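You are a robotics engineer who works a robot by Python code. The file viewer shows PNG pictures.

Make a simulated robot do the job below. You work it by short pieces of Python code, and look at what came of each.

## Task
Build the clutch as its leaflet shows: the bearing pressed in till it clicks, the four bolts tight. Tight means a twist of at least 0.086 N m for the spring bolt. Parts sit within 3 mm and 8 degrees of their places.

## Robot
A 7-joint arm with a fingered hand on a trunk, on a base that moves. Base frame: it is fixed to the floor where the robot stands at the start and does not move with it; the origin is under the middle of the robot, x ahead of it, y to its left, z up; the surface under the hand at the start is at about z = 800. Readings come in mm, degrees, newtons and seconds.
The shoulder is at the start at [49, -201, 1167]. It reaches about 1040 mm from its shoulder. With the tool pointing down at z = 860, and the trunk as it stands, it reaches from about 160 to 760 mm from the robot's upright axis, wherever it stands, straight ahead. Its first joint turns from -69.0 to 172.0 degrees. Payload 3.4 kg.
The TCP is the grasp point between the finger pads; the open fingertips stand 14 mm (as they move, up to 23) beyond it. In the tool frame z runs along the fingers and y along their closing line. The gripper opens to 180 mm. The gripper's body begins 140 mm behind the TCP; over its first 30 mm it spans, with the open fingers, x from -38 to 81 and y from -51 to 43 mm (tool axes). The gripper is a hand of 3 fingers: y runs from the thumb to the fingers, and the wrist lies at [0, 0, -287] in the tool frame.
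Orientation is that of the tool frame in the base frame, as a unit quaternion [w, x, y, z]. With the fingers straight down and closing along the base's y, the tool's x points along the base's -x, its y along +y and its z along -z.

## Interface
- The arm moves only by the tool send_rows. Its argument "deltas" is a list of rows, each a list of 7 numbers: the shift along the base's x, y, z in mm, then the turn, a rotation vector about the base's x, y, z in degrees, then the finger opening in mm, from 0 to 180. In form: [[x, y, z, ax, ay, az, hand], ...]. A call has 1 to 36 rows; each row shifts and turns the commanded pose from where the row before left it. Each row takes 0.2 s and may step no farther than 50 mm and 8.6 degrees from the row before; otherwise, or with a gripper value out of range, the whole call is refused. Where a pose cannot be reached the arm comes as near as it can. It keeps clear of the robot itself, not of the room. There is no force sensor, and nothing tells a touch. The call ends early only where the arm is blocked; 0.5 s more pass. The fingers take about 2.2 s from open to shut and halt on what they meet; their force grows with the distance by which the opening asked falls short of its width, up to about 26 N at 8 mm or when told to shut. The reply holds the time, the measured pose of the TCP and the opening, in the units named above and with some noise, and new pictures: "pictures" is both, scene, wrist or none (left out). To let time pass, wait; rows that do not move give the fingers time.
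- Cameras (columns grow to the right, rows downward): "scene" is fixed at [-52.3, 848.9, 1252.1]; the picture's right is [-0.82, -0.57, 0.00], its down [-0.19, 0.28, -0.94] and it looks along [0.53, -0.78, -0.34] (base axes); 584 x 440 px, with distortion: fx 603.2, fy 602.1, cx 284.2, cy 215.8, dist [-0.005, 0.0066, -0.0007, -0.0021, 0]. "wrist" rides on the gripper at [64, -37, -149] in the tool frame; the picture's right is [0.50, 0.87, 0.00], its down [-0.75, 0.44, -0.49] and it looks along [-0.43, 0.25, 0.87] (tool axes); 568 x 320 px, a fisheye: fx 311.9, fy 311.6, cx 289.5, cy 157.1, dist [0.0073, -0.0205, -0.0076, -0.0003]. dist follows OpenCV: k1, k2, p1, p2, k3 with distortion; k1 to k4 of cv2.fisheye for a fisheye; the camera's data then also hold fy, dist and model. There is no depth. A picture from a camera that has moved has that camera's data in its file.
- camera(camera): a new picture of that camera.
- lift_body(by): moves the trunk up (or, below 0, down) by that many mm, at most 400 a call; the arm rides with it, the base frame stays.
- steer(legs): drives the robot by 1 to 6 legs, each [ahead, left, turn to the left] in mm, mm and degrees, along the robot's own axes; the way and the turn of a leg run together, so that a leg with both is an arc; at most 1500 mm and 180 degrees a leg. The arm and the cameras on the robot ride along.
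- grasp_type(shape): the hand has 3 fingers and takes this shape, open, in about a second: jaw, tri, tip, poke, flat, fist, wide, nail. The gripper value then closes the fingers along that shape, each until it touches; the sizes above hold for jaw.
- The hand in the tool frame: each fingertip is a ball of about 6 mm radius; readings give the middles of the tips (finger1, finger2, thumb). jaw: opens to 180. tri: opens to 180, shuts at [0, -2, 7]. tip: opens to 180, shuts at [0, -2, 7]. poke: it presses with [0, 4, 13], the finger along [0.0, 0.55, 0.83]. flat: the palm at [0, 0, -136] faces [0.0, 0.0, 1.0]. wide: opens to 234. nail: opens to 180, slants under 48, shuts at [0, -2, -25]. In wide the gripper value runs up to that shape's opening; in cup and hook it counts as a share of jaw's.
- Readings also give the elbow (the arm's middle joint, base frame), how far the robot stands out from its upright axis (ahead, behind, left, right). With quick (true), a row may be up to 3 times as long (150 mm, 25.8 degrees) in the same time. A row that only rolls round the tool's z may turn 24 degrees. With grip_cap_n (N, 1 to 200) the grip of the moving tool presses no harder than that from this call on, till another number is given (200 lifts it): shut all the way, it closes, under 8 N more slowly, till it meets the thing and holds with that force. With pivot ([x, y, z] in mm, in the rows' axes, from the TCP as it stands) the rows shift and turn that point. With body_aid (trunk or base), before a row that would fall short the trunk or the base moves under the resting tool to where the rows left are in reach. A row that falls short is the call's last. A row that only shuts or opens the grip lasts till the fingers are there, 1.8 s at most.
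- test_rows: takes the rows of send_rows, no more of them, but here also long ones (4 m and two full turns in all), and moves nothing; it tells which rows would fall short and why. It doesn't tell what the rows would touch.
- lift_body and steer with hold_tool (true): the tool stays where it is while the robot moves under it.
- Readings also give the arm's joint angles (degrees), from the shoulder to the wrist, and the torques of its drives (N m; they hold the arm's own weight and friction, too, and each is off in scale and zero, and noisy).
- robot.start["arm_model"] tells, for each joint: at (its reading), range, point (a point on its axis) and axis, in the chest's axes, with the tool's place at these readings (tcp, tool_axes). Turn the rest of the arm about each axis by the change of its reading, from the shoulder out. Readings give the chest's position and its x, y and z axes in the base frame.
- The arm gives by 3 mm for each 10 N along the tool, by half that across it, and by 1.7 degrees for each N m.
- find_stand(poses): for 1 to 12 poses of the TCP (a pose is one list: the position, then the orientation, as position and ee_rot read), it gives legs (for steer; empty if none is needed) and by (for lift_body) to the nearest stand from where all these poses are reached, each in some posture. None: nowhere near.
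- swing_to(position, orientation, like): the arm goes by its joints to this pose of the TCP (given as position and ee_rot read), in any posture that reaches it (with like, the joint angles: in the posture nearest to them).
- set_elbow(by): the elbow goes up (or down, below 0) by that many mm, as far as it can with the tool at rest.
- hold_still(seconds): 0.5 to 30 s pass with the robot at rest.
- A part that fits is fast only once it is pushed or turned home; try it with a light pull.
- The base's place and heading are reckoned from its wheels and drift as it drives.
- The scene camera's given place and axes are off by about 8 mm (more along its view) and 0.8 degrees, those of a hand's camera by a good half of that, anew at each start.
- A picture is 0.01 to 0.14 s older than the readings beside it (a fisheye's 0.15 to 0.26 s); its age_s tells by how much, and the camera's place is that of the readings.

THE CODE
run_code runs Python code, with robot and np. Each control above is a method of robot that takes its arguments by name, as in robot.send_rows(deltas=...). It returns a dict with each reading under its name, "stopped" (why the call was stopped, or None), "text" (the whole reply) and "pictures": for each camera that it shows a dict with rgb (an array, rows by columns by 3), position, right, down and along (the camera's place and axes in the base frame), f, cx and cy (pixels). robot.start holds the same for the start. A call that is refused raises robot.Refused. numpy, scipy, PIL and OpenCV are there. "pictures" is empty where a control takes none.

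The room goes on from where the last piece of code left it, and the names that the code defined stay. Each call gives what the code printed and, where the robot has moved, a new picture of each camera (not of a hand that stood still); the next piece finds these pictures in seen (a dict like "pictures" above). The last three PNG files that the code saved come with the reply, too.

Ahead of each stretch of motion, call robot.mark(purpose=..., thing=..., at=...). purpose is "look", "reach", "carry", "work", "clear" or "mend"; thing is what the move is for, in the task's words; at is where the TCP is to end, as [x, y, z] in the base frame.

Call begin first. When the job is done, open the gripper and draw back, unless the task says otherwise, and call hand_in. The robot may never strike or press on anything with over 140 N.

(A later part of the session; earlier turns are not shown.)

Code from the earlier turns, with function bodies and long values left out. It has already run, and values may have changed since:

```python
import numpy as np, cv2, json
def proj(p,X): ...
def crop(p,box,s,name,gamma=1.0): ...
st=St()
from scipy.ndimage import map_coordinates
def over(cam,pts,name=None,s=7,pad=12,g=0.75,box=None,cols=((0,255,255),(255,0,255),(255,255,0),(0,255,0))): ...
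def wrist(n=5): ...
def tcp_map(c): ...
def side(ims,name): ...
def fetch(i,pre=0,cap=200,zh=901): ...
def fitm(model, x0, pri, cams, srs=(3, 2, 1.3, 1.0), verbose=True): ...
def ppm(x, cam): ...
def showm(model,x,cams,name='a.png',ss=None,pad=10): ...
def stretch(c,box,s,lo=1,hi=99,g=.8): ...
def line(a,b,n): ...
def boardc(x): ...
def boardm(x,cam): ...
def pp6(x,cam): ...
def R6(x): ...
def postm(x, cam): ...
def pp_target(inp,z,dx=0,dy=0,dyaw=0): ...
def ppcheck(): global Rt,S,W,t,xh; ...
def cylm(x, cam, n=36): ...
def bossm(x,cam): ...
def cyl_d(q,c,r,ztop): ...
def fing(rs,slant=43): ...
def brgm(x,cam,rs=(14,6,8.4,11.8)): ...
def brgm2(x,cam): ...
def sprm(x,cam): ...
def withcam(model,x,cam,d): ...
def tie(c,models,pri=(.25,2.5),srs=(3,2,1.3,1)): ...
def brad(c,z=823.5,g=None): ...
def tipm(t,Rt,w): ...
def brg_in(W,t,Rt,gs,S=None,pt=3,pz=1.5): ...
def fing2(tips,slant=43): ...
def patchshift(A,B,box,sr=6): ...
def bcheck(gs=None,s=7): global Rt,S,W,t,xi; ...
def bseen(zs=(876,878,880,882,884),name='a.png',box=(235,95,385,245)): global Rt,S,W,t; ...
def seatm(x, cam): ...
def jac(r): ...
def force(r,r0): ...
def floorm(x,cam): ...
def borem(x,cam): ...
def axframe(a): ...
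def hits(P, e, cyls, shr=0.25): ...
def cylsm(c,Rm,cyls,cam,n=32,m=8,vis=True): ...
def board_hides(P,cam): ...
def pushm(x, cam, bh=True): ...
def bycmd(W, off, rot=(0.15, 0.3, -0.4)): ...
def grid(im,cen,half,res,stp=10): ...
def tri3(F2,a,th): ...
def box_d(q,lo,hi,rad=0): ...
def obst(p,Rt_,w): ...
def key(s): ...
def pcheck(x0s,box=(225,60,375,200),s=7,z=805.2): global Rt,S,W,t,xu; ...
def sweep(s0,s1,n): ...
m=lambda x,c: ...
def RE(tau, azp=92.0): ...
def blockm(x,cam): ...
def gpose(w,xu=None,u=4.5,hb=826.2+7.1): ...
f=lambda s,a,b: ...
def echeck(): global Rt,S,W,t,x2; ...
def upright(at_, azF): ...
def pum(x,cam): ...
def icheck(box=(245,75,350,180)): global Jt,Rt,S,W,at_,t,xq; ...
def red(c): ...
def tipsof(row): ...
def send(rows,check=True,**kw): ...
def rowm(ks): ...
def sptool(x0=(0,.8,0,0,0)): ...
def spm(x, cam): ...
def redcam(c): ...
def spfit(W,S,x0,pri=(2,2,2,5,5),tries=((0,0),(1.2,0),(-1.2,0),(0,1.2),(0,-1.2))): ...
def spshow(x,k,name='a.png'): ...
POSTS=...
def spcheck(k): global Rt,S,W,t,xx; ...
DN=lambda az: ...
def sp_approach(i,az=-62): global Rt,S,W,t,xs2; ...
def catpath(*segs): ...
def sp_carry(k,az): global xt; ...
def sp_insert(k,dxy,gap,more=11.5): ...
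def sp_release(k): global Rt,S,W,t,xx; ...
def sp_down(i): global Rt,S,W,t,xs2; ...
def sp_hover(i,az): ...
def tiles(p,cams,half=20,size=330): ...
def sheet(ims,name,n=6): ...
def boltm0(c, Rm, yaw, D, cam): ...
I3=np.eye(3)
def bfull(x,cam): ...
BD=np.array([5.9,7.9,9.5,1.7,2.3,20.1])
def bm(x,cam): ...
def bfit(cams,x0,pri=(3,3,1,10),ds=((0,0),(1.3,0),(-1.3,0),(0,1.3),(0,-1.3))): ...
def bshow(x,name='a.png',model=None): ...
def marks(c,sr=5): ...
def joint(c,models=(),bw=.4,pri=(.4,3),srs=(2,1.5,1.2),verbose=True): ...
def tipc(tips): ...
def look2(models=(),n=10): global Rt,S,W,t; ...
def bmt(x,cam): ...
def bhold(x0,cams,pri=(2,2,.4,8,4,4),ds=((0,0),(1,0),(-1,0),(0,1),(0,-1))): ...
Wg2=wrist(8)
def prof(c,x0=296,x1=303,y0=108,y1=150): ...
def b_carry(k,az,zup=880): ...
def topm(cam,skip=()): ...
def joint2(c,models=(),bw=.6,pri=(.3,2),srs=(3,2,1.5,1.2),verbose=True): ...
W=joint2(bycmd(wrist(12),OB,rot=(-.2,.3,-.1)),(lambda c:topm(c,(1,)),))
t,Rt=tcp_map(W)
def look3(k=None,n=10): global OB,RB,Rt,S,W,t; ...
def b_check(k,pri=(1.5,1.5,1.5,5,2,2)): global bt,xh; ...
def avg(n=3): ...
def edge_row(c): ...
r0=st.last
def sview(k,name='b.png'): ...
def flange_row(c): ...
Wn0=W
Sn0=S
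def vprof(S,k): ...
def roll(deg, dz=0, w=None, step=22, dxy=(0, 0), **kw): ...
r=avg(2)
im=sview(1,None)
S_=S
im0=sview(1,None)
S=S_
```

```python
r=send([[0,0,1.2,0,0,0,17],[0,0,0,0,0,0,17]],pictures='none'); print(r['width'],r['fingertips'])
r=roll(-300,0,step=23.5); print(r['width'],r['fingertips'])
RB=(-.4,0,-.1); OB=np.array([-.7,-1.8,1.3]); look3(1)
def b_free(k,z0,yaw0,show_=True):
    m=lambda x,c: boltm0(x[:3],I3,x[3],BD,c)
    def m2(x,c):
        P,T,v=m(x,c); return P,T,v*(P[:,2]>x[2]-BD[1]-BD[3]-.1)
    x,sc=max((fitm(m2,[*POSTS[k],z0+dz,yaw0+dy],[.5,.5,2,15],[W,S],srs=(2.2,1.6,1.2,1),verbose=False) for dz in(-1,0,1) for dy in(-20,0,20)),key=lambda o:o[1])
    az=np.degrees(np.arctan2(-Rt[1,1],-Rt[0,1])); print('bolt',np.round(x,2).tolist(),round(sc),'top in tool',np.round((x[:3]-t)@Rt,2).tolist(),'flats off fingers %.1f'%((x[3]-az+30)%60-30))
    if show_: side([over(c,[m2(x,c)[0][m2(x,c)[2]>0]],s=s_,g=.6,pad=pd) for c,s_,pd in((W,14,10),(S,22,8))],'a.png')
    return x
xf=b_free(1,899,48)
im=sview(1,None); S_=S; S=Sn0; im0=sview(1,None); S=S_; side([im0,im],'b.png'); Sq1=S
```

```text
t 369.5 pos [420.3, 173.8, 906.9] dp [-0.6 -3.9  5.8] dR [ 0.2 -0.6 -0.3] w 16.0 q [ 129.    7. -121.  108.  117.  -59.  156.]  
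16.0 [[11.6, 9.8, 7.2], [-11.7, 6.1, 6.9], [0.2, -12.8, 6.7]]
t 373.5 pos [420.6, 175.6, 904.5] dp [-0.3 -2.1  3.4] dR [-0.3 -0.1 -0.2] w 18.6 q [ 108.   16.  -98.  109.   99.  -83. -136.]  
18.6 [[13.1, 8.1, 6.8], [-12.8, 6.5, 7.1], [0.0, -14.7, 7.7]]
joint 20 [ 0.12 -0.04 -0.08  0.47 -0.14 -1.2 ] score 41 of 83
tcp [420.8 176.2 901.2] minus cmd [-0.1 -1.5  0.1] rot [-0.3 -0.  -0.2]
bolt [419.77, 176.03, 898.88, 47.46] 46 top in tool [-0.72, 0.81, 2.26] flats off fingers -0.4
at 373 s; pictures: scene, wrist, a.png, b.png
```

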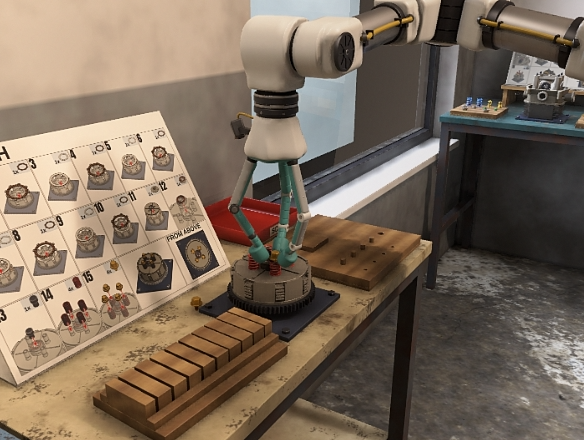

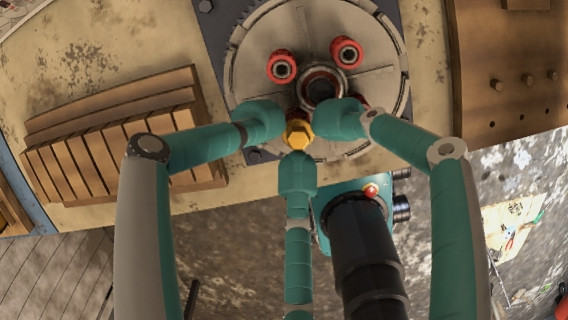

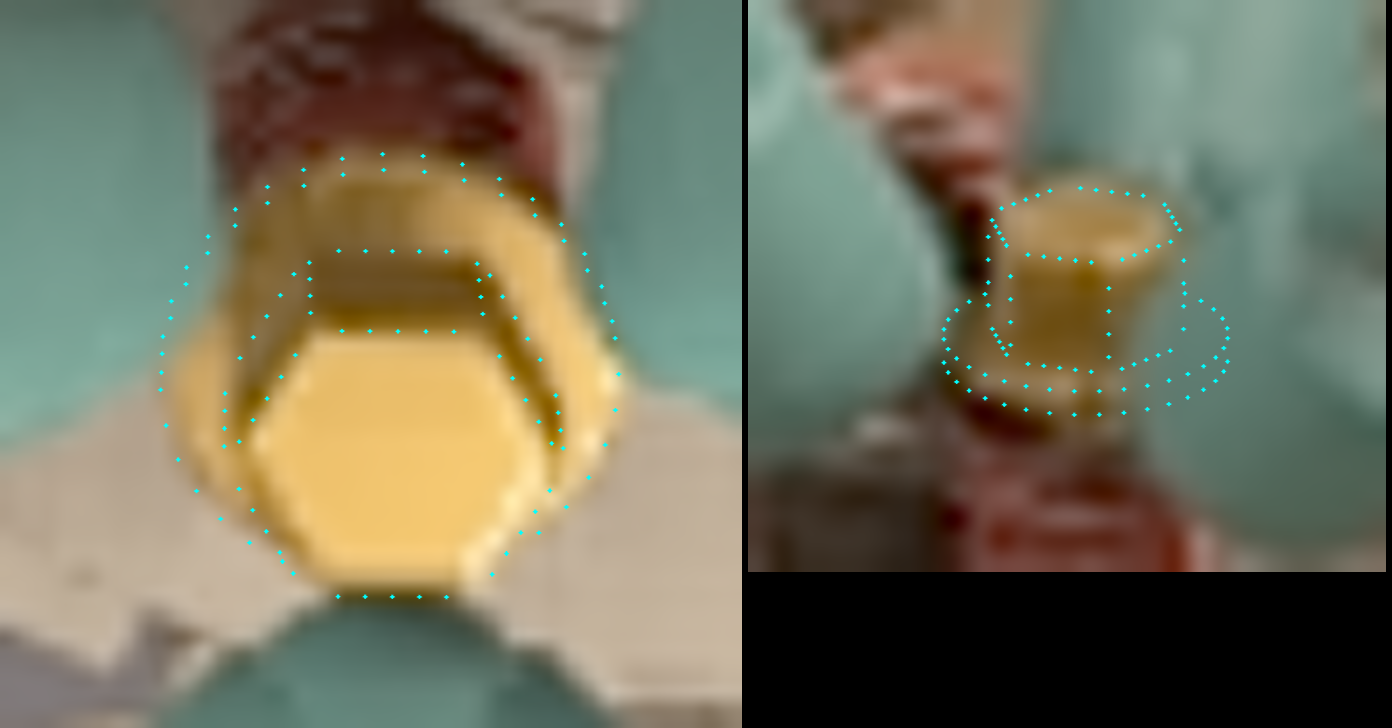

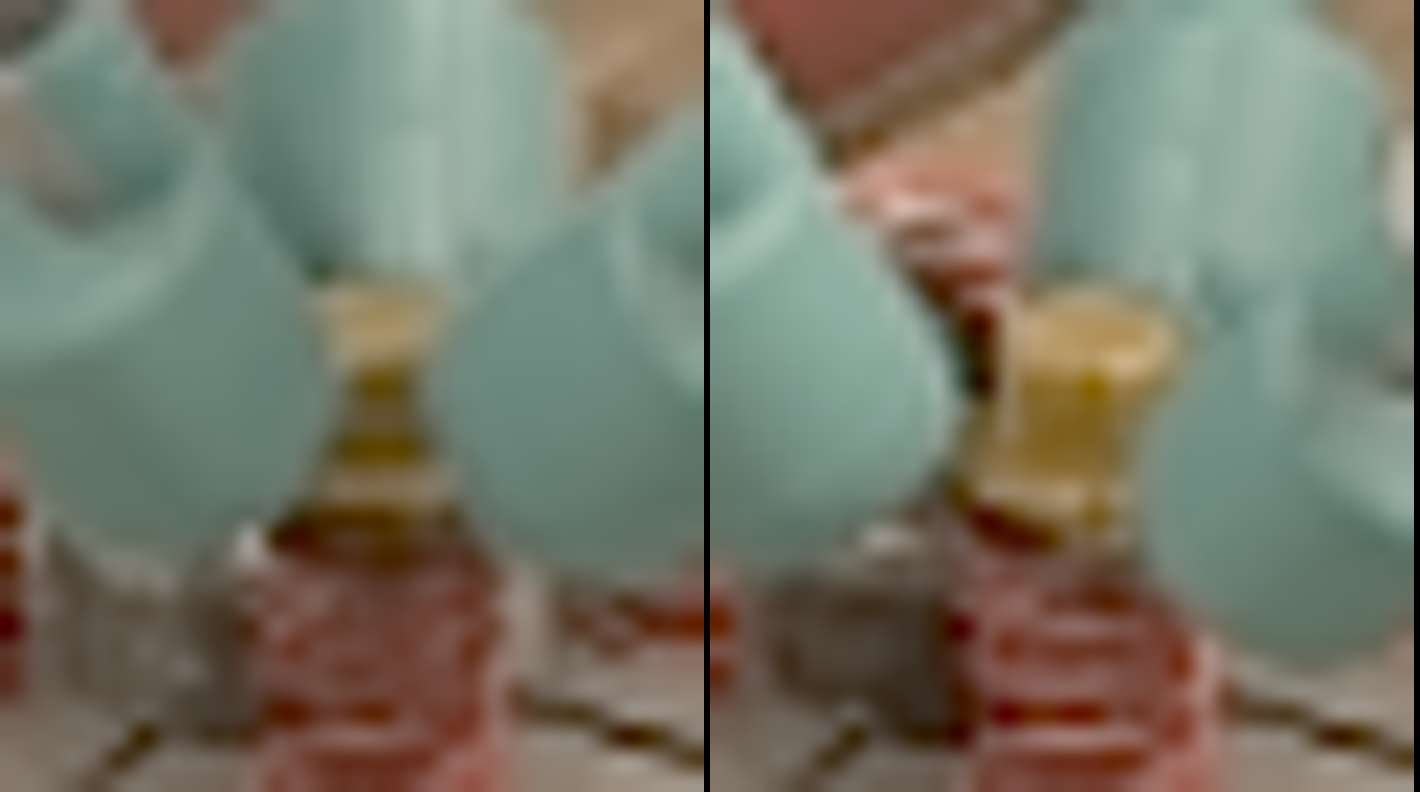

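```python
def cyc(deg=300,dz_in=0.,dxy=(0,0),cap=5,back=True):
    z=st.R[:,2]
    rows=([[*dxy,dz_in,0,0,0,17]] if dz_in or any(dxy) else [])+[[0,0,0,0,0,0,0]]
    r=send(rows,check=False,grip_cap_n=cap,pictures='none'); w0=r['width']
    r=roll(deg,-deg/360,step=23.5); print('   grip',w0,'->',r['width'],'J7 torque',r['joint torques'][6],r['fingertips'])
    if back:
        send([[0,0,0,0,0,0,17]],check=False,pictures='none'); r=roll(-deg,0,step=23.5)
    return r
cyc(dz_in=2.,dxy=(-.6,0)); look3(1); xf=b_free(1,xf[2]-.8,48)
cyc(); look3(1); xf=b_free(1,xf[2]-.8,48)
im=sview(1,None); S_=S; S=Sq1; im0=sview(1,None); S=S_; side([im0,im],'b.png')
```

```text
t 374.6 pos [419.7, 175.0, 906.7] dp [-0.6 -2.7  3.6] dR [-0.3 -0.1 -0.2] w 7.1 q [ 108.   16.  -98.  109.   99.  -83. -136.]  
t 377.9 pos [418.5, 174.5, 905.9] dp [-1.8 -3.2  3.6] dR [-0.2 -0.3 -0.2] w 8.5 q [ 129.    7. -120.  108.  117.  -60.  156.]  
   grip 7.1 -> 8.5 J7 torque -0.1 [[9.0, 5.8, 7.6], [-8.3, 6.3, 7.3], [0.1, -9.6, 7.1]]
t 378.9 pos [418.3, 175.0, 905.0] dp [-2.  -2.7  2.7] dR [-0.1 -0.3 -0.3] w 16.9 q [ 129.    8. -120.  108.  117.  -60.  157.]  
t 382.1 pos [420.0, 175.2, 905.6] dp [-0.3 -2.5  3.3] dR [-0.6 -0.1 -0.1] w 17.9 q [ 106.   16.  -97.  108.   98.  -84. -136.]  
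joint 10 [-0.18 -0.15 -0.65  0.01  0.07 -1.69] score 49 of 83
tcp [420.1 176.3 901.6] minus cmd [-0.2 -1.4 -0.6] rot [-0.6 -0.1 -0.8]
bolt [419.65, 176.27, 898.1, 37.67] 40 top in tool [-0.4, 0.36, 3.54] flats off fingers -9.6
t 383.0 pos [419.8, 174.9, 906.0] dp [-0.5 -2.8  3.7] dR [-0.6 -0.1 -0.2] w 12.2 q [ 106.   16.  -97.  108.   98.  -84. -136.]  
t 386.3 pos [419.5, 174.8, 905.3] dp [-0.8 -2.9  3.9] dR [ 0.  -0.6 -0.2] w 10.9 q [ 128.    8. -119.  108.  115.  -60.  157.]  
   grip 12.2 -> 10.9 J7 torque -0.07 [[9.2, 4.9, 7.0], [-7.6, 6.4, 6.0], [-0.5, -10.3, 7.4]]
t 388.1 pos [418.9, 173.8, 904.0] dp [-1.4 -3.9  2.6] dR [ 0.2 -0.6  0.1] w 17.1 q [ 128.    8. -119.  109.  115.  -60.  157.]  
t 391.4 pos [419.4, 173.8, 903.9] dp [-0.9 -3.9  2.5] dR [-0.3 -0.1 -0.1] w 17.1 q [ 107.   16.  -98.  109.   98.  -83. -136.]  
joint 1 [-0.09 -0.03 -1.23 -0.46 -1.81 -2.12] score 53 of 83
tcp [419.5 175.4 900.5] minus cmd [-0.8 -2.2 -0.9] rot [-0.5 -0.  -1.3]
bolt [419.62, 176.14, 897.3, 54.68] 40 top in tool [-0.43, -0.6, 3.24] flats off fingers 8.0
at 391 s; pictures: scene, wrist, a.png, b.png
```

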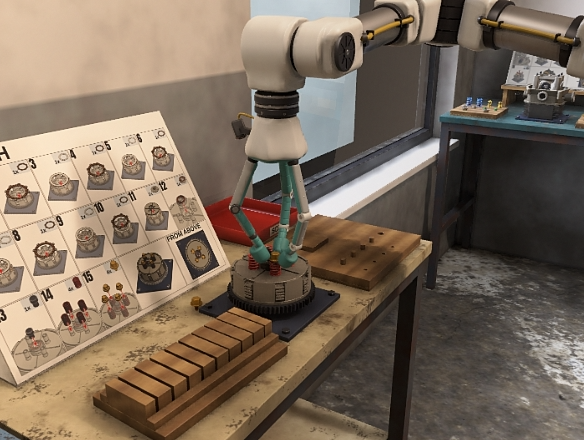

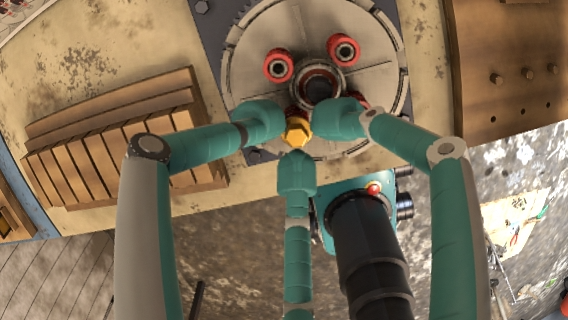

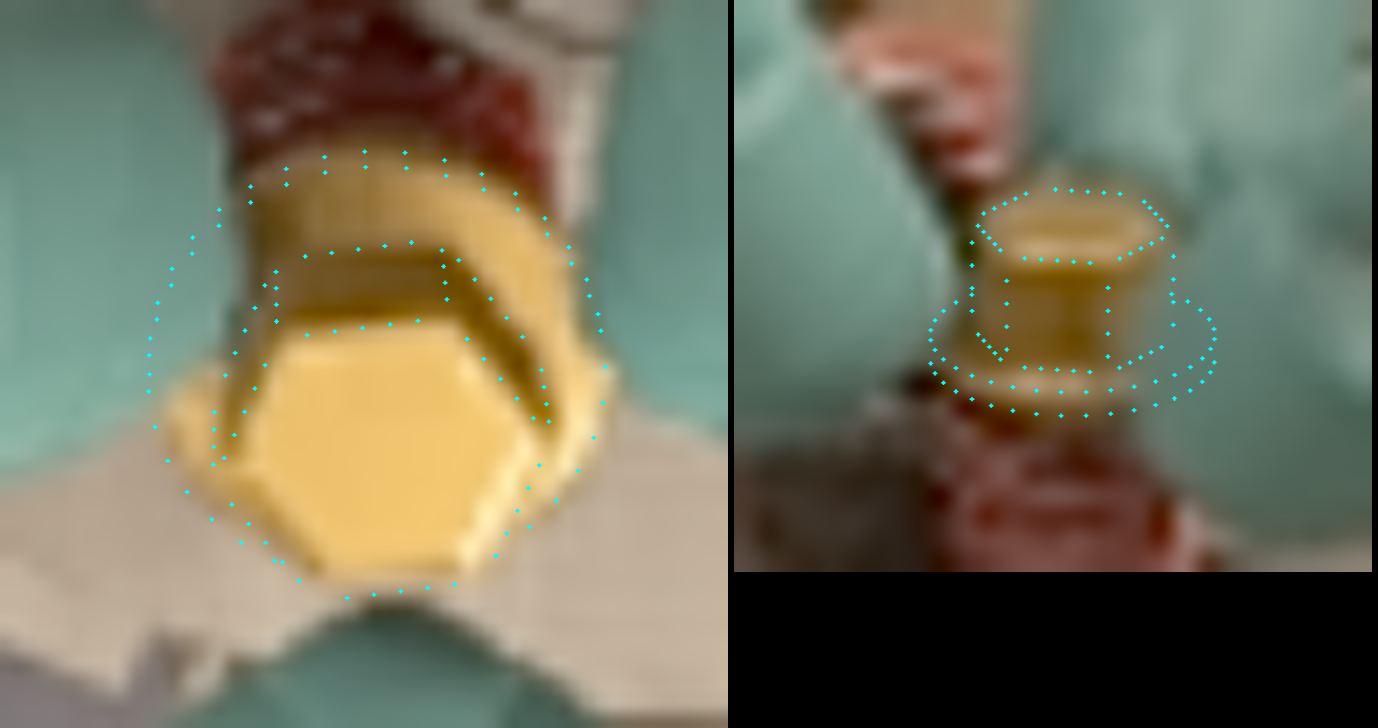

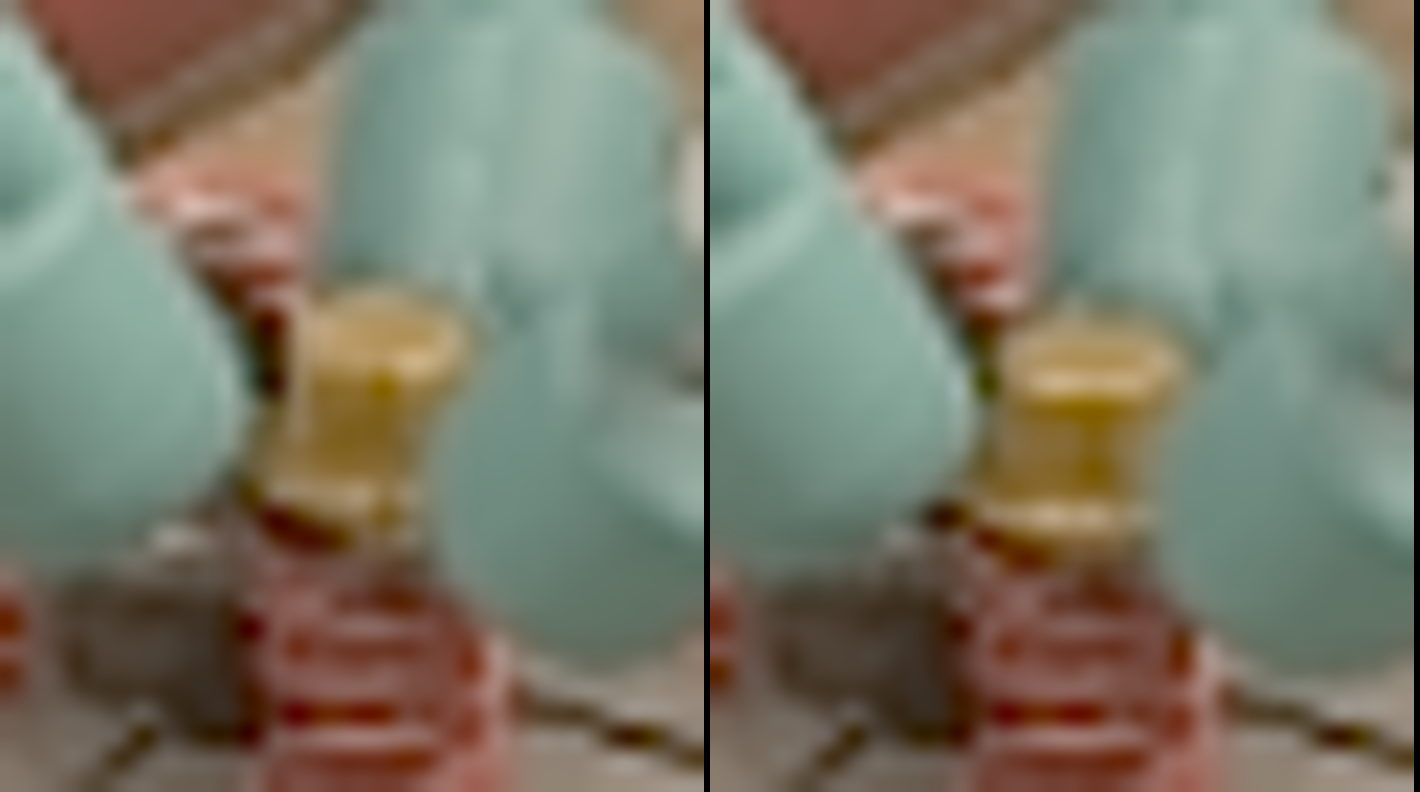

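```python
import time
def hexang(c):
    # turn of the hexagon's near top edge in the wrist picture, degrees
    a=c['rgb'].astype(float)[...,0]; xs_=np.arange(296,303); ys=[]
    for x in xs_:
        g_=np.diff(a[122:136,x]); j=g_[1:-1].argmax()+1; ys.append(122+j+.5+.5*(g_[j-1]-g_[j+1])/(g_[j-1]-2*g_[j]+g_[j+1]))
    k=np.polyfit(xs_-299,ys,1); return np.degrees(np.arctan(k[0]/.9)),k[1]
def grip(dz_in=0.,dxy=(0,0),cap=5,turn=0.):
    rows=([[*dxy,dz_in,*(st.R[:,2]*turn).tolist(),17]] if dz_in or any(dxy) or turn else [])+[[0,0,0,0,0,0,0]]*2
    return send(rows,check=False,grip_cap_n=cap,pictures='none')
def unwind(deg,dz=0):
    send([[0,0,0,0,0,0,17]],check=False,pictures='none'); return roll(-deg,dz,step=23.5)
r=grip(dz_in=.5); r=roll(300,-.83,step=23.5); r=avg(1); Wn=wrist(6); print(r['joint torques'][6],r['width'],hexang(Wn))
r=unwind(300); avg(1); look3(1); xf=b_free(1,xf[2]-.8,48)
side([crop(Wn,(275,105,325,160),14,None,.6),sview(1,None)],'b.png')
```

```text
t 392.4 pos [419.9, 171.9, 906.5] dp [-0.4 -5.8  4.6] dR [-0.3  0.  -0.3] w 9.7 q [ 107.   16.  -98.  108.   98.  -83. -136.]  
t 395.8 pos [419.8, 173.5, 904.9] dp [-0.5 -4.2  3.8] dR [-0.2 -0.5 -0.5] w 8.5 q [ 127.    8. -119.  108.  115.  -61.  158.]  
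-0.07 8.5 (np.float64(3.969566618494046), np.float64(128.32773512758155))
t 397.5 pos [419.4, 172.9, 903.0] dp [-0.9 -4.8  1.9] dR [-0.2 -0.4 -0.4] w 17.3 q [ 127.    8. -119.  108.  115.  -61.  158.]  
t 400.9 pos [419.7, 173.2, 902.8] dp [-0.6 -4.5  1.7] dR [-0.6 -0.1 -0.1] w 17.3 q [ 107.   16.  -98.  109.   98.  -83. -136.]  
joint 12 [-0.04 -0.12  0.03 -0.23 -0.29 -2.98] score 44 of 83
tcp [419.7 175.4 899.2] minus cmd [-0.6 -2.2 -1.9] rot [-0.4 -0.1 -0.1]
bolt [419.5, 176.15, 896.18, 56.35] 37 top in tool [-0.68, -0.39, 3.07] flats off fingers 8.4
at 401 s; pictures: scene, wrist, a.png, b.png
```

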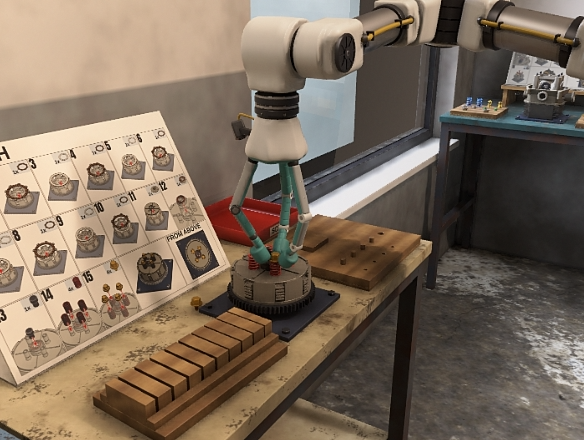

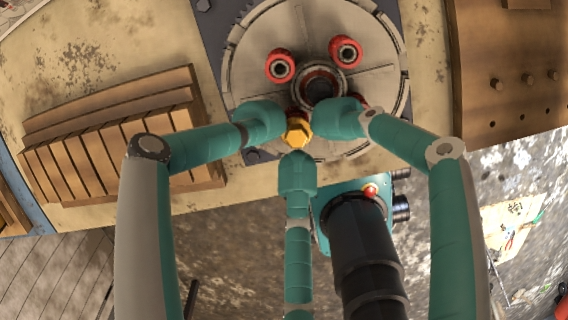

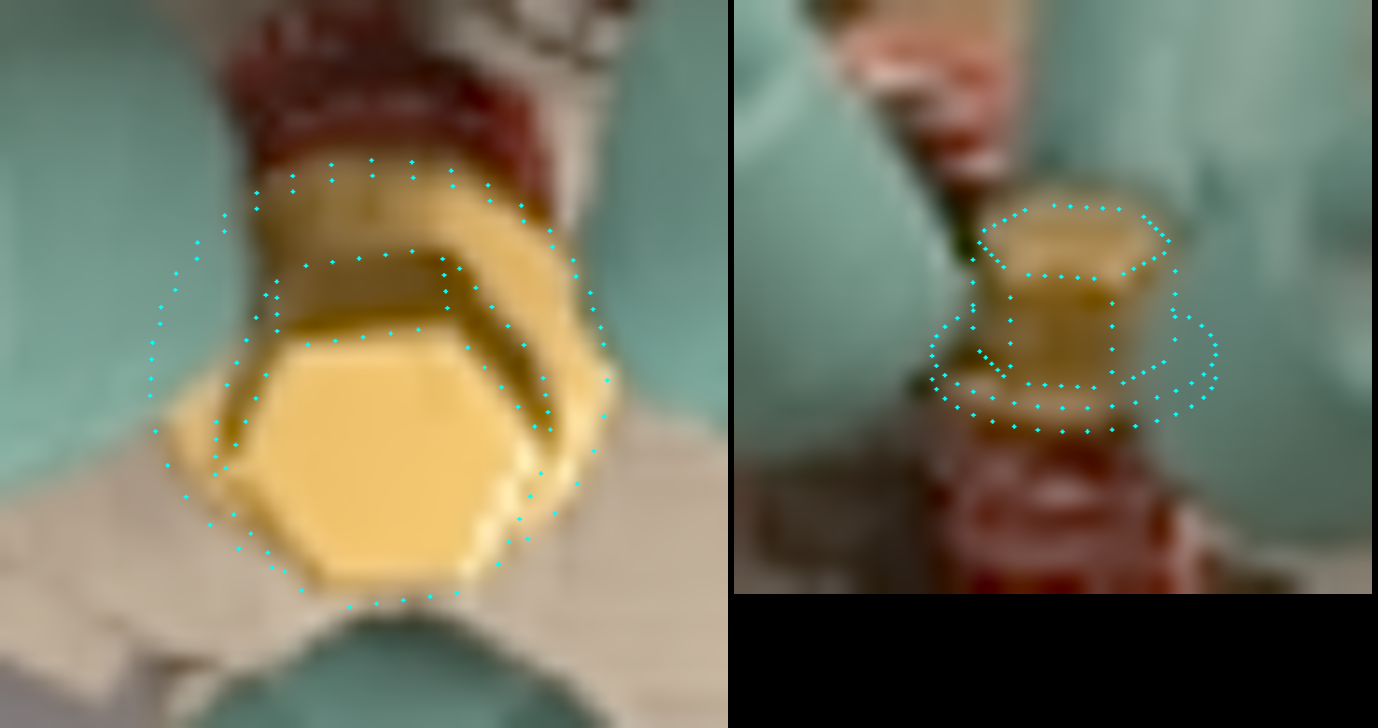

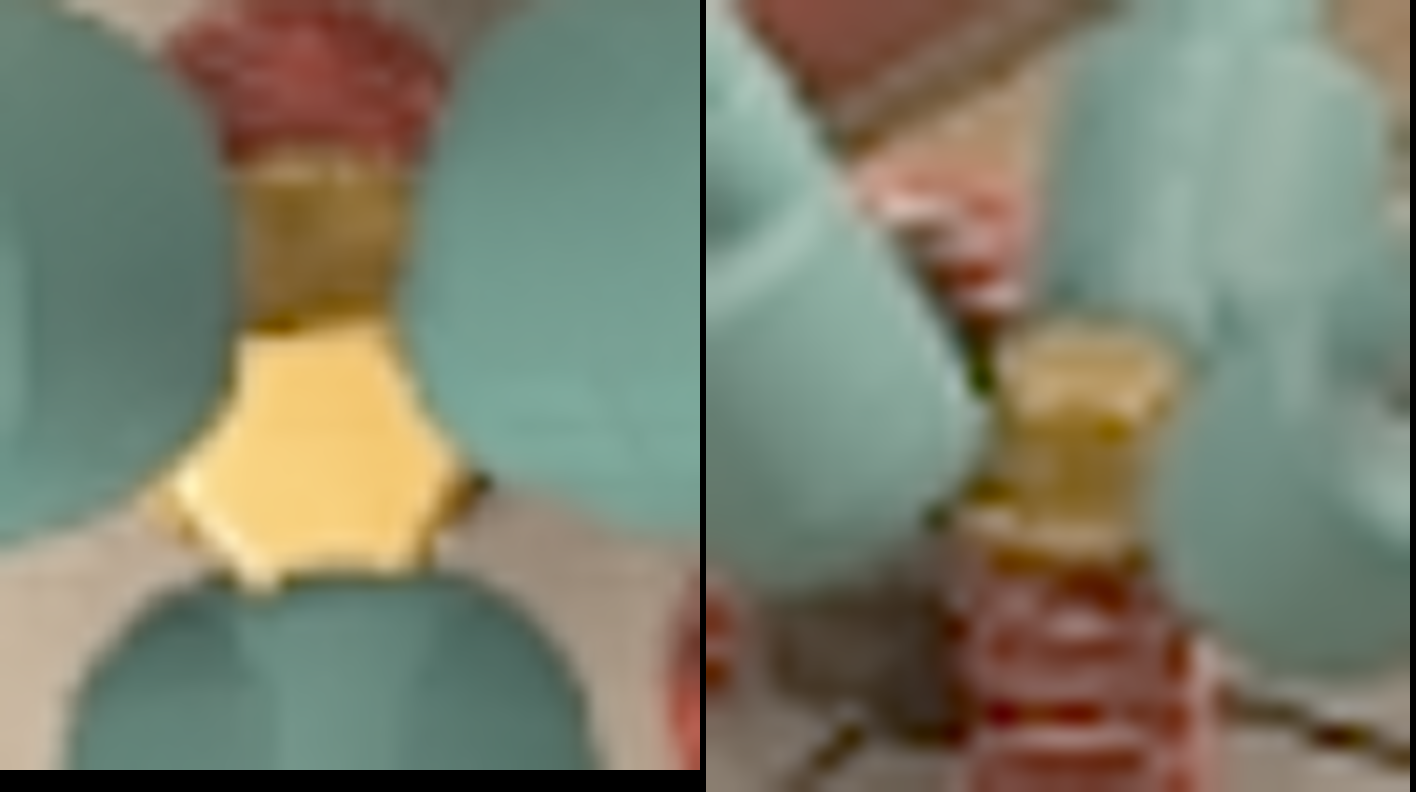

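```python
from scipy.optimize import minimize
def hexfit(c,z=4.,y0s=(-20,0,20)):
    # the head's top face in the tool frame: x, y, and its lag behind the fingers (deg, + = left behind in a clockwise turn)
    t,Rt=tcp_map(c); a=c['rgb'].astype(float); ys,xs_=np.mgrid[122:153,281:318]; px_=a[ys,xs_]; ok=(px_[...,0]>px_[...,1]+3)
    ok=cv2.erode(ok.astype(np.uint8),np.ones((2,2),np.uint8))>0
    G=np.array([[x,y,z] for x in(-8,0,8) for y in(-8,0,8)],float); U=proj(c,G@Rt.T+t); Hm=cv2.findHomography(U,G[:,:2])[0]
    Q=cv2.perspectiveTransform(np.stack([xs_[ok],ys[ok]],1)[None].astype(float),Hm)[0]; f=px_[ok]; f=f[:,0]+f[:,1]-1.2*f[:,2]
    def cost(x):
        an=np.radians(-90-x[2]+60*np.arange(6)); d=((Q-x[:2])@np.stack([np.cos(an),np.sin(an)])).max(1); m=1/(1+np.exp((d-5.7)/.25)); return -np.corrcoef(m,f)[0,1]
    o=min((minimize(cost,[0,.5,y0],method='Nelder-Mead',options=dict(initial_simplex=np.array([0,.5,y0])+np.r_[np.zeros((1,3)),np.diag([.6,.6,8])],xatol=.02,fatol=1e-4)) for y0 in y0s),key=lambda o:o.fun)
    return np.r_[o.x[:2],(o.x[2]+30)%60-30,-o.fun]
print(hexfit(W),hexfit(Wn),hexfit(Wg2),hexfit(Wn0))
r=grip(dz_in=1.,dxy=(0,.4),cap=8,turn=-8); r=avg(2); T0=r['joint torques'][6]; print('T0',T0,hexfit(wrist(4)))
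tot=0; log=[]
while tot<300:
    r=roll(44,-.12); tot+=44; T=r['joint torques'][6]; time.sleep(.25); Wn=wrist(4); h=hexfit(Wn); log.append(Wn); print('   turned',tot,'torque',T,'hex',np.round(h,2),'w',r['width'])
    if abs(T+.07)>.085 or abs(h[2])>9: break
side([crop(c,(275,105,325,160),7,None,.6) for c in log],'b.png')
```

```text
[-0.7  0.1  4.9  0.8] [ 0.1 -0.6 10.8  0.9] [0.7 1.3 7.8 0.9] [ 0.7  1.1 -4.8  0.9]
t 402.6 pos [419.0, 174.5, 904.1] dp [-1.3 -3.6  2. ] dR [-0.3 -0.1 -0.3] w 9.1 q [ 106.   16.  -97.  109.   98.  -84. -144.]  
T0 -0.055 [ 0.5  1.1 -5.   0.9]
t 404.5 pos [418.8, 174.6, 904.0] dp [-1.5 -3.5  2. ] dR [-0.3  0.5  0. ] w 9.2 q [ 108.   16.  -99.  108.   99.  -82. -101.]  
   turned 44 torque -0.05 hex [0.3 0.2 4.2 0.9] w 9.2
t 405.5 pos [419.3, 174.4, 904.0] dp [-1.  -3.7  2.1] dR [-0.2  0.4 -0.2] w 8.5 q [ 110.   15. -101.  108.  101.  -79.  -57.]  
   turned 88 torque -0.04 hex [ -1.   -2.1 -18.3   0.8] w 8.5
at 405 s; pictures: scene, wrist, b.png
```

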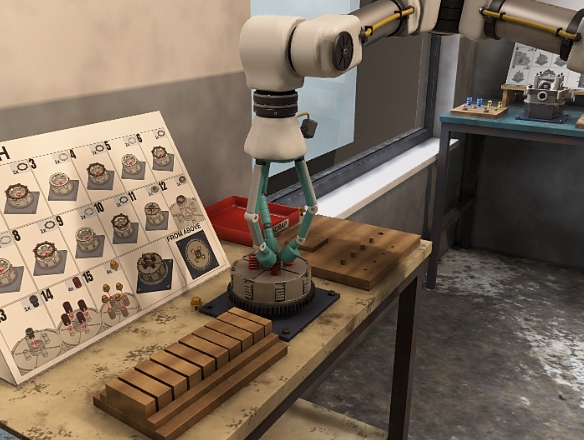

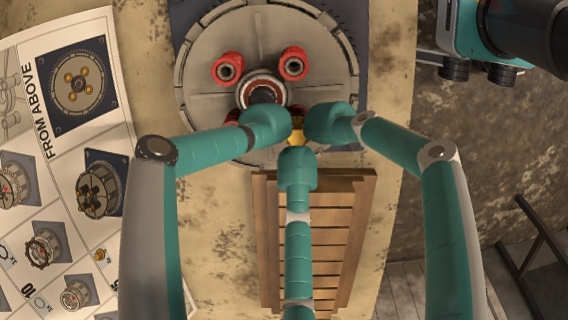

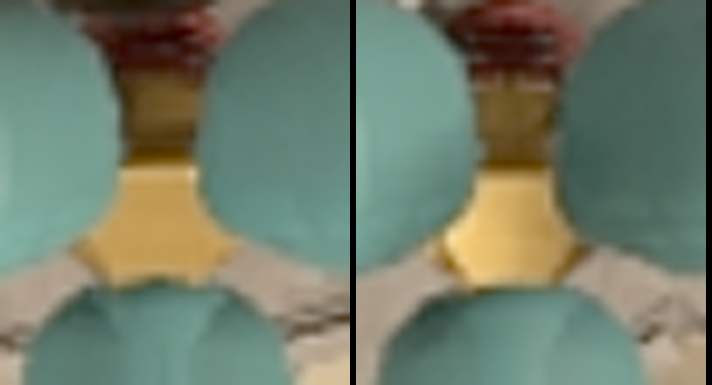

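```python
def hexfit(c,z=4.):
    t,Rt=tcp_map(c); c=dict(c); a=c['rgb'].astype(np.float32); c['sm']=cv2.GaussianBlur(a,(0,0),.5); c['gm']=cv2.dilate((a[...,1]>a[...,0]+8).astype(np.uint8),np.ones((3,3),np.uint8))>0
    def m(x,cam):
        P=[];T=[]
        for k in range(6):
            an=np.radians(-90-x[2]+60*k); n=np.array([np.cos(an),np.sin(an),0]); tt=np.array([-n[1],n[0],0]); p,t_=line(n*5.75-tt*2.9,n*5.75+tt*2.9,9); P.append(p);T.append(t_)
        return (np.vstack(P)+[x[0],x[1],z])@Rt.T+t,np.vstack(T)@Rt.T,np.ones(54)
    x,sc=max((fitm(m,[dx,dy,y0],[.8,.8,30],[c],srs=(1.5,1.1,.9),verbose=False) for y0 in(-20,-7,7,20) for dx,dy in((.6,.5),(-.3,.8))),key=lambda o:o[1])
    return np.r_[x[:2],(x[2]+30)%60-30,sc]
print([np.round(hexfit(c),1).tolist() for c in(W,Wg2,Wn0,log[0],log[1])])
log=[]
while tot<308:
    r=roll(44,-.12); tot+=44; T=r['joint torques'][6]; time.sleep(.25); Wn=wrist(4); h=hexfit(Wn); log.append(Wn); print('   turned',tot,'torque',T,'hex',np.round(h,2),'w',r['width'])
    if abs(T+.06)>.085 or abs(h[2])>12: break
side([crop(c,(275,105,325,160),7,None,.6) for c in log],'b.png')
```

```text
[[0.2, -0.1, 5.0, 21.5], [0.5, 1.0, 2.5, 14.1], [-0.1, 0.1, -1.0, 21.9], [0.4, 0.5, 0.1, 13.9], [0.0, 1.1, 3.5, 14.8]]
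t 406.5 pos [419.9, 174.6, 904.6] dp [-0.4 -3.5  2.9] dR [ 0.2  0.6 -0.4] w 8.6 q [ 114.   15. -104.  108.  104.  -77.  -14.]  
   turned 132 torque -0.07 hex [ 0.4  0.7  2.4 14.5] w 8.6
t 407.4 pos [419.6, 174.4, 904.5] dp [-0.7 -3.7  2.9] dR [ 0.6  0.1 -0.4] w 8.7 q [ 117.   14. -107.  109.  106.  -73.   30.]  
   turned 176 torque -0.04 hex [ 0.3  0.6  0.4 13.7] w 8.7
t 408.3 pos [419.6, 174.3, 904.3] dp [-0.7 -3.8  2.8] dR [ 0.4 -0.3 -0.2] w 9.3 q [ 120.   13. -110.  109.  108.  -69.   73.]  
   turned 220 torque -0.03 hex [-0.9  0.6 18.7  7.7] w 9.3
at 408 s; pictures: scene, wrist, b.png
```

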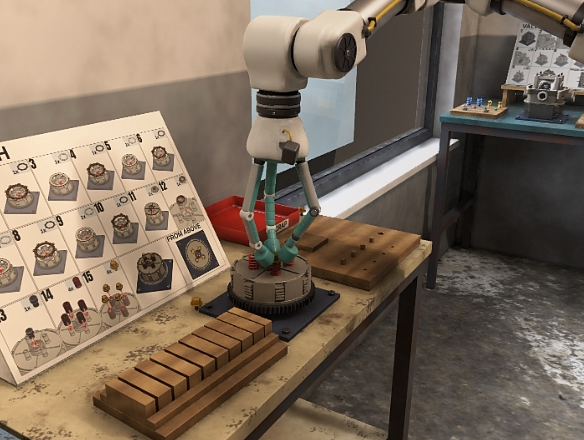

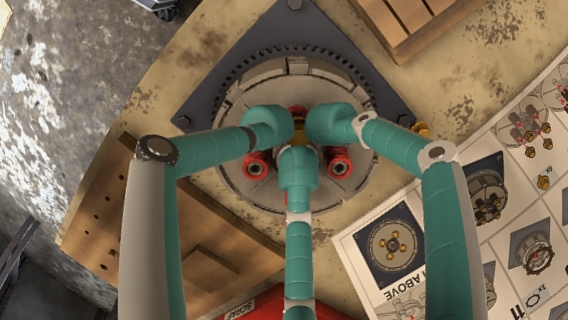

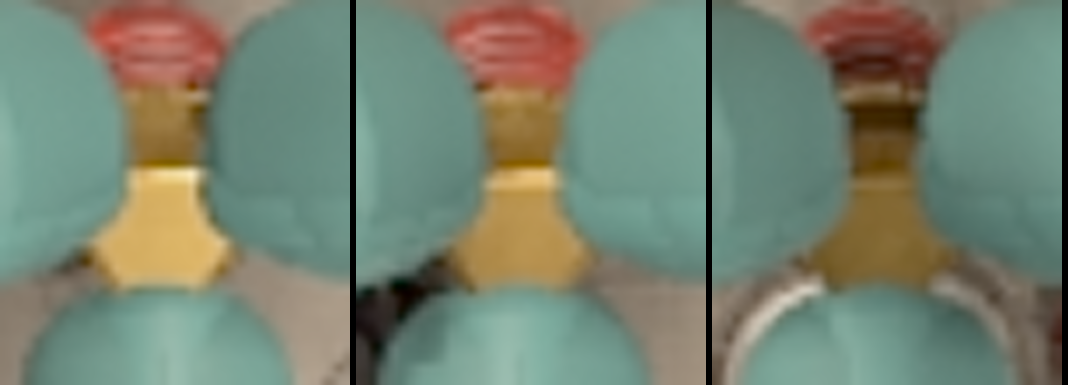

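```python
def steps(tot,end=308,st_=44):
    log=[]; hit=False
    while tot<end-1:
        d=min(st_,end-tot); r=roll(d,-d/360); tot+=d; T=r['joint torques'][6]; time.sleep(.25); Wn=wrist(4); h=hexfit(Wn); log.append(Wn); print('   turned',tot,'torque',T,'hex',np.round(h,2),'w',r['width'])
        if abs(T+.055)>.085 or (abs(h[2])>12 and h[3]>10.5): hit=True; break
    side([crop(c,(275,105,325,160),7,None,.6) for c in log],'b.png'); return tot,hit
tot,hit=steps(tot)
if not hit:
    r=unwind(300); avg(1); OB=np.array([-.7,-2,-1.]); look3(1); xf=b_free(1,xf[2]-.8,55)
```

```text
t 409.3 pos [420.1, 173.9, 903.6] dp [-0.2 -4.2  2.2] dR [ 0.1 -0.5 -0.3] w 10.4 q [ 124.   11. -114.  109.  111.  -65.  116.]  
   turned 264 torque -0.08 hex [ 0.2  0.4  4.  12.2] w 10.4
t 410.3 pos [420.4, 174.1, 903.5] dp [ 0.1 -4.   2.2] dR [-0.1 -0.5 -0.5] w 9.1 q [ 129.    8. -119.  108.  116.  -60.  157.]  
   turned 308 torque -0.04 hex [ 0.3  0.8  1.9 15.6] w 9.1
t 411.5 pos [419.5, 174.4, 903.1] dp [-0.8 -3.7  1.8] dR [-0.1 -0.4 -0.2] w 17.2 q [ 128.    8. -119.  108.  116.  -60.  157.]  
t 414.9 pos [419.7, 174.6, 903.4] dp [-0.6 -3.5  2.1] dR [-0.3 -0.2 -0.1] w 17.1 q [ 107.   16.  -97.  109.   98.  -84. -136.]  
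joint 20 [ 0.18 -0.09  0.02  0.5  -0.35 -1.2 ] score 46 of 85
tcp [420.3 176.2 899. ] minus cmd [ 0.  -1.9 -2.3] rot [-0.2 -0.1 -0.1]
bolt [419.54, 176.08, 895.28, 49.5] 39 top in tool [-0.58, 0.62, 3.68] flats off fingers 1.6
at 415 s; pictures: scene, wrist, b.png, a.png
```

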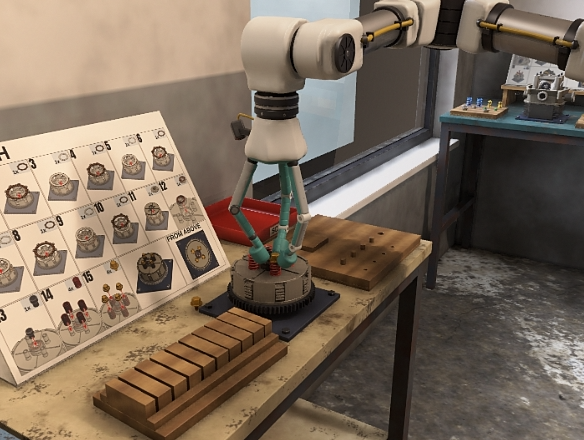

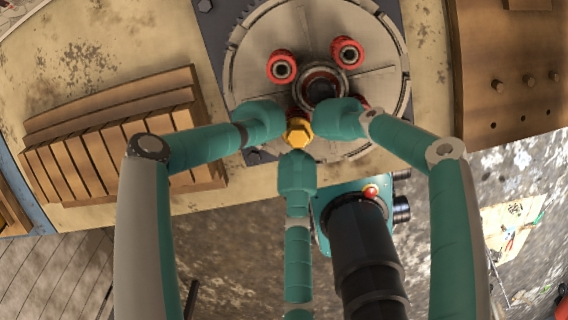

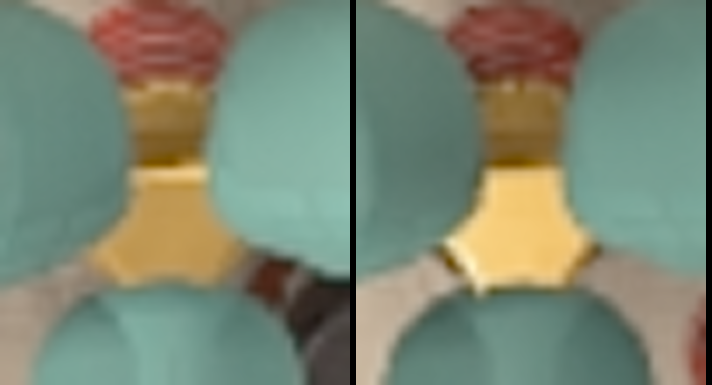

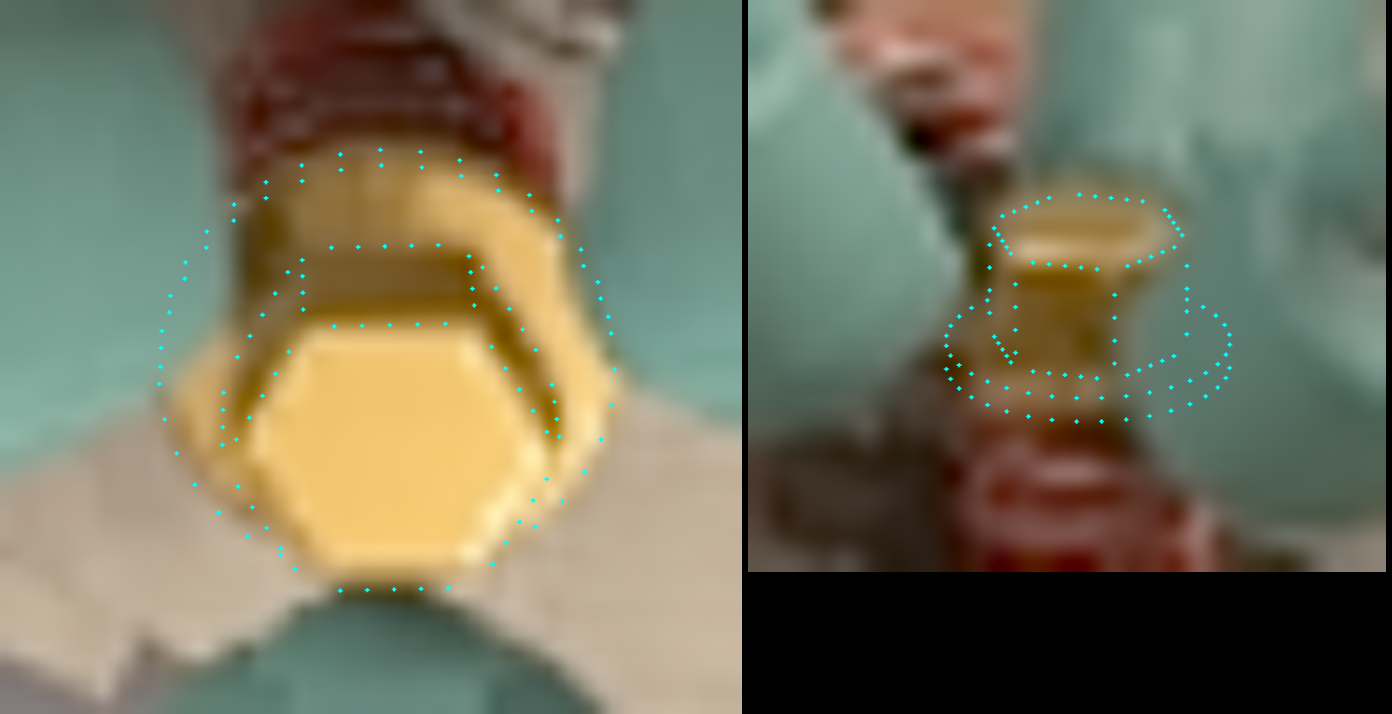

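```python
r=grip(dz_in=.6,dxy=(-.3,0),cap=8); tot,hit=steps(0,300,44)
if not hit:
    r=unwind(300); avg(1); OB=np.array([-.5,-2,-2.]); look3(1); xf=b_free(1,xf[2]-.8,50)
```

```text
t 416.5 pos [419.8, 172.4, 905.0] dp [-0.2 -5.7  3.1] dR [-0.3 -0.2 -0.2] w 11.0 q [ 107.   16.  -97.  109.   98.  -84. -136.]  
t 417.5 pos [419.9, 172.7, 904.8] dp [-0.1 -5.4  3.1] dR [-0.5  0.5 -0.4] w 10.7 q [109.  16. -99. 108. 100. -82. -93.]  
   turned 44 torque -0.03 hex [ 0.6  0.2  2.2 13.6] w 10.7
t 418.5 pos [420.8, 175.5, 903.4] dp [ 0.8 -2.6  1.8] dR [-0.   0.5 -0.5] w 11.1 q [ 111.   15. -101.  108.  101.  -79.  -49.]  
   turned 88 torque -0.06 hex [ 0.8 -0.2  3.1 10.4] w 11.1
t 419.5 pos [420.0, 174.1, 904.1] dp [-0.  -4.   2.6] dR [ 0.3  0.5 -0.5] w 10.6 q [ 113.   15. -104.  108.  103.  -76.   -6.]  
   turned 132 torque -0.07 hex [-0.2 -0.4  1.7 12.3] w 10.6
t 420.5 pos [420.1, 174.0, 904.0] dp [ 0.1 -4.1  2.6] dR [ 0.4  0.2 -0.5] w 10.6 q [ 117.   14. -107.  109.  106.  -73.   38.]  
   turned 176 torque -0.04 hex [ 0.3  0.7  2.3 11.8] w 10.6
t 421.5 pos [420.9, 173.4, 903.9] dp [ 0.9 -4.7  2.7] dR [ 0.3 -0.3 -0.3] w 10.7 q [ 120.   13. -111.  109.  108.  -69.   81.]  
   turned 220 torque -0.12 hex [0.1 0.1 5.9 8.4] w 10.7
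t 422.4 pos [420.3, 172.4, 903.2] dp [ 0.3 -5.7  2.1] dR [ 0.2 -0.2 -0.3] w 11.1 q [ 124.   11. -115.  109.  111.  -65.  123.]  
   turned 264 torque -0.01 hex [ 0.5 -0.1  7.1 12.9] w 11.1
t 423.4 pos [420.0, 172.9, 903.2] dp [-0.  -5.2  2.2] dR [-0.1 -0.2 -0.2] w 10.5 q [ 128.    8. -119.  108.  115.  -61.  157.]  
   turned 300 torque -0.05 hex [ 0.7  0.9  8.8 15.3] w 10.5
t 424.6 pos [419.0, 173.9, 903.7] dp [-1.  -4.2  2.7] dR [-0.1 -0.2 -0.1] w 16.4 q [ 128.    8. -119.  108.  115.  -61.  157.]  
t 428.0 pos [418.6, 173.2, 900.5] dp [-1.4 -4.9 -0.5] dR [-0.4 -0.1 -0.1] w 16.0 q [ 108.   16.  -97.  109.   98.  -84. -136.]  
joint 17 [-0.02 -0.03  0.1  -0.2   0.21 -0.54] score 46 of 84
tcp [419.4 176.1 898.4] minus cmd [-0.6 -2.  -2.6] rot [-0.4 -0.   0. ]
bolt [419.62, 176.09, 894.81, 51.05] 33 top in tool [0.11, -0.15, 3.62] flats off fingers 3.0
at 428 s; pictures: scene, wrist, b.png, a.png
```

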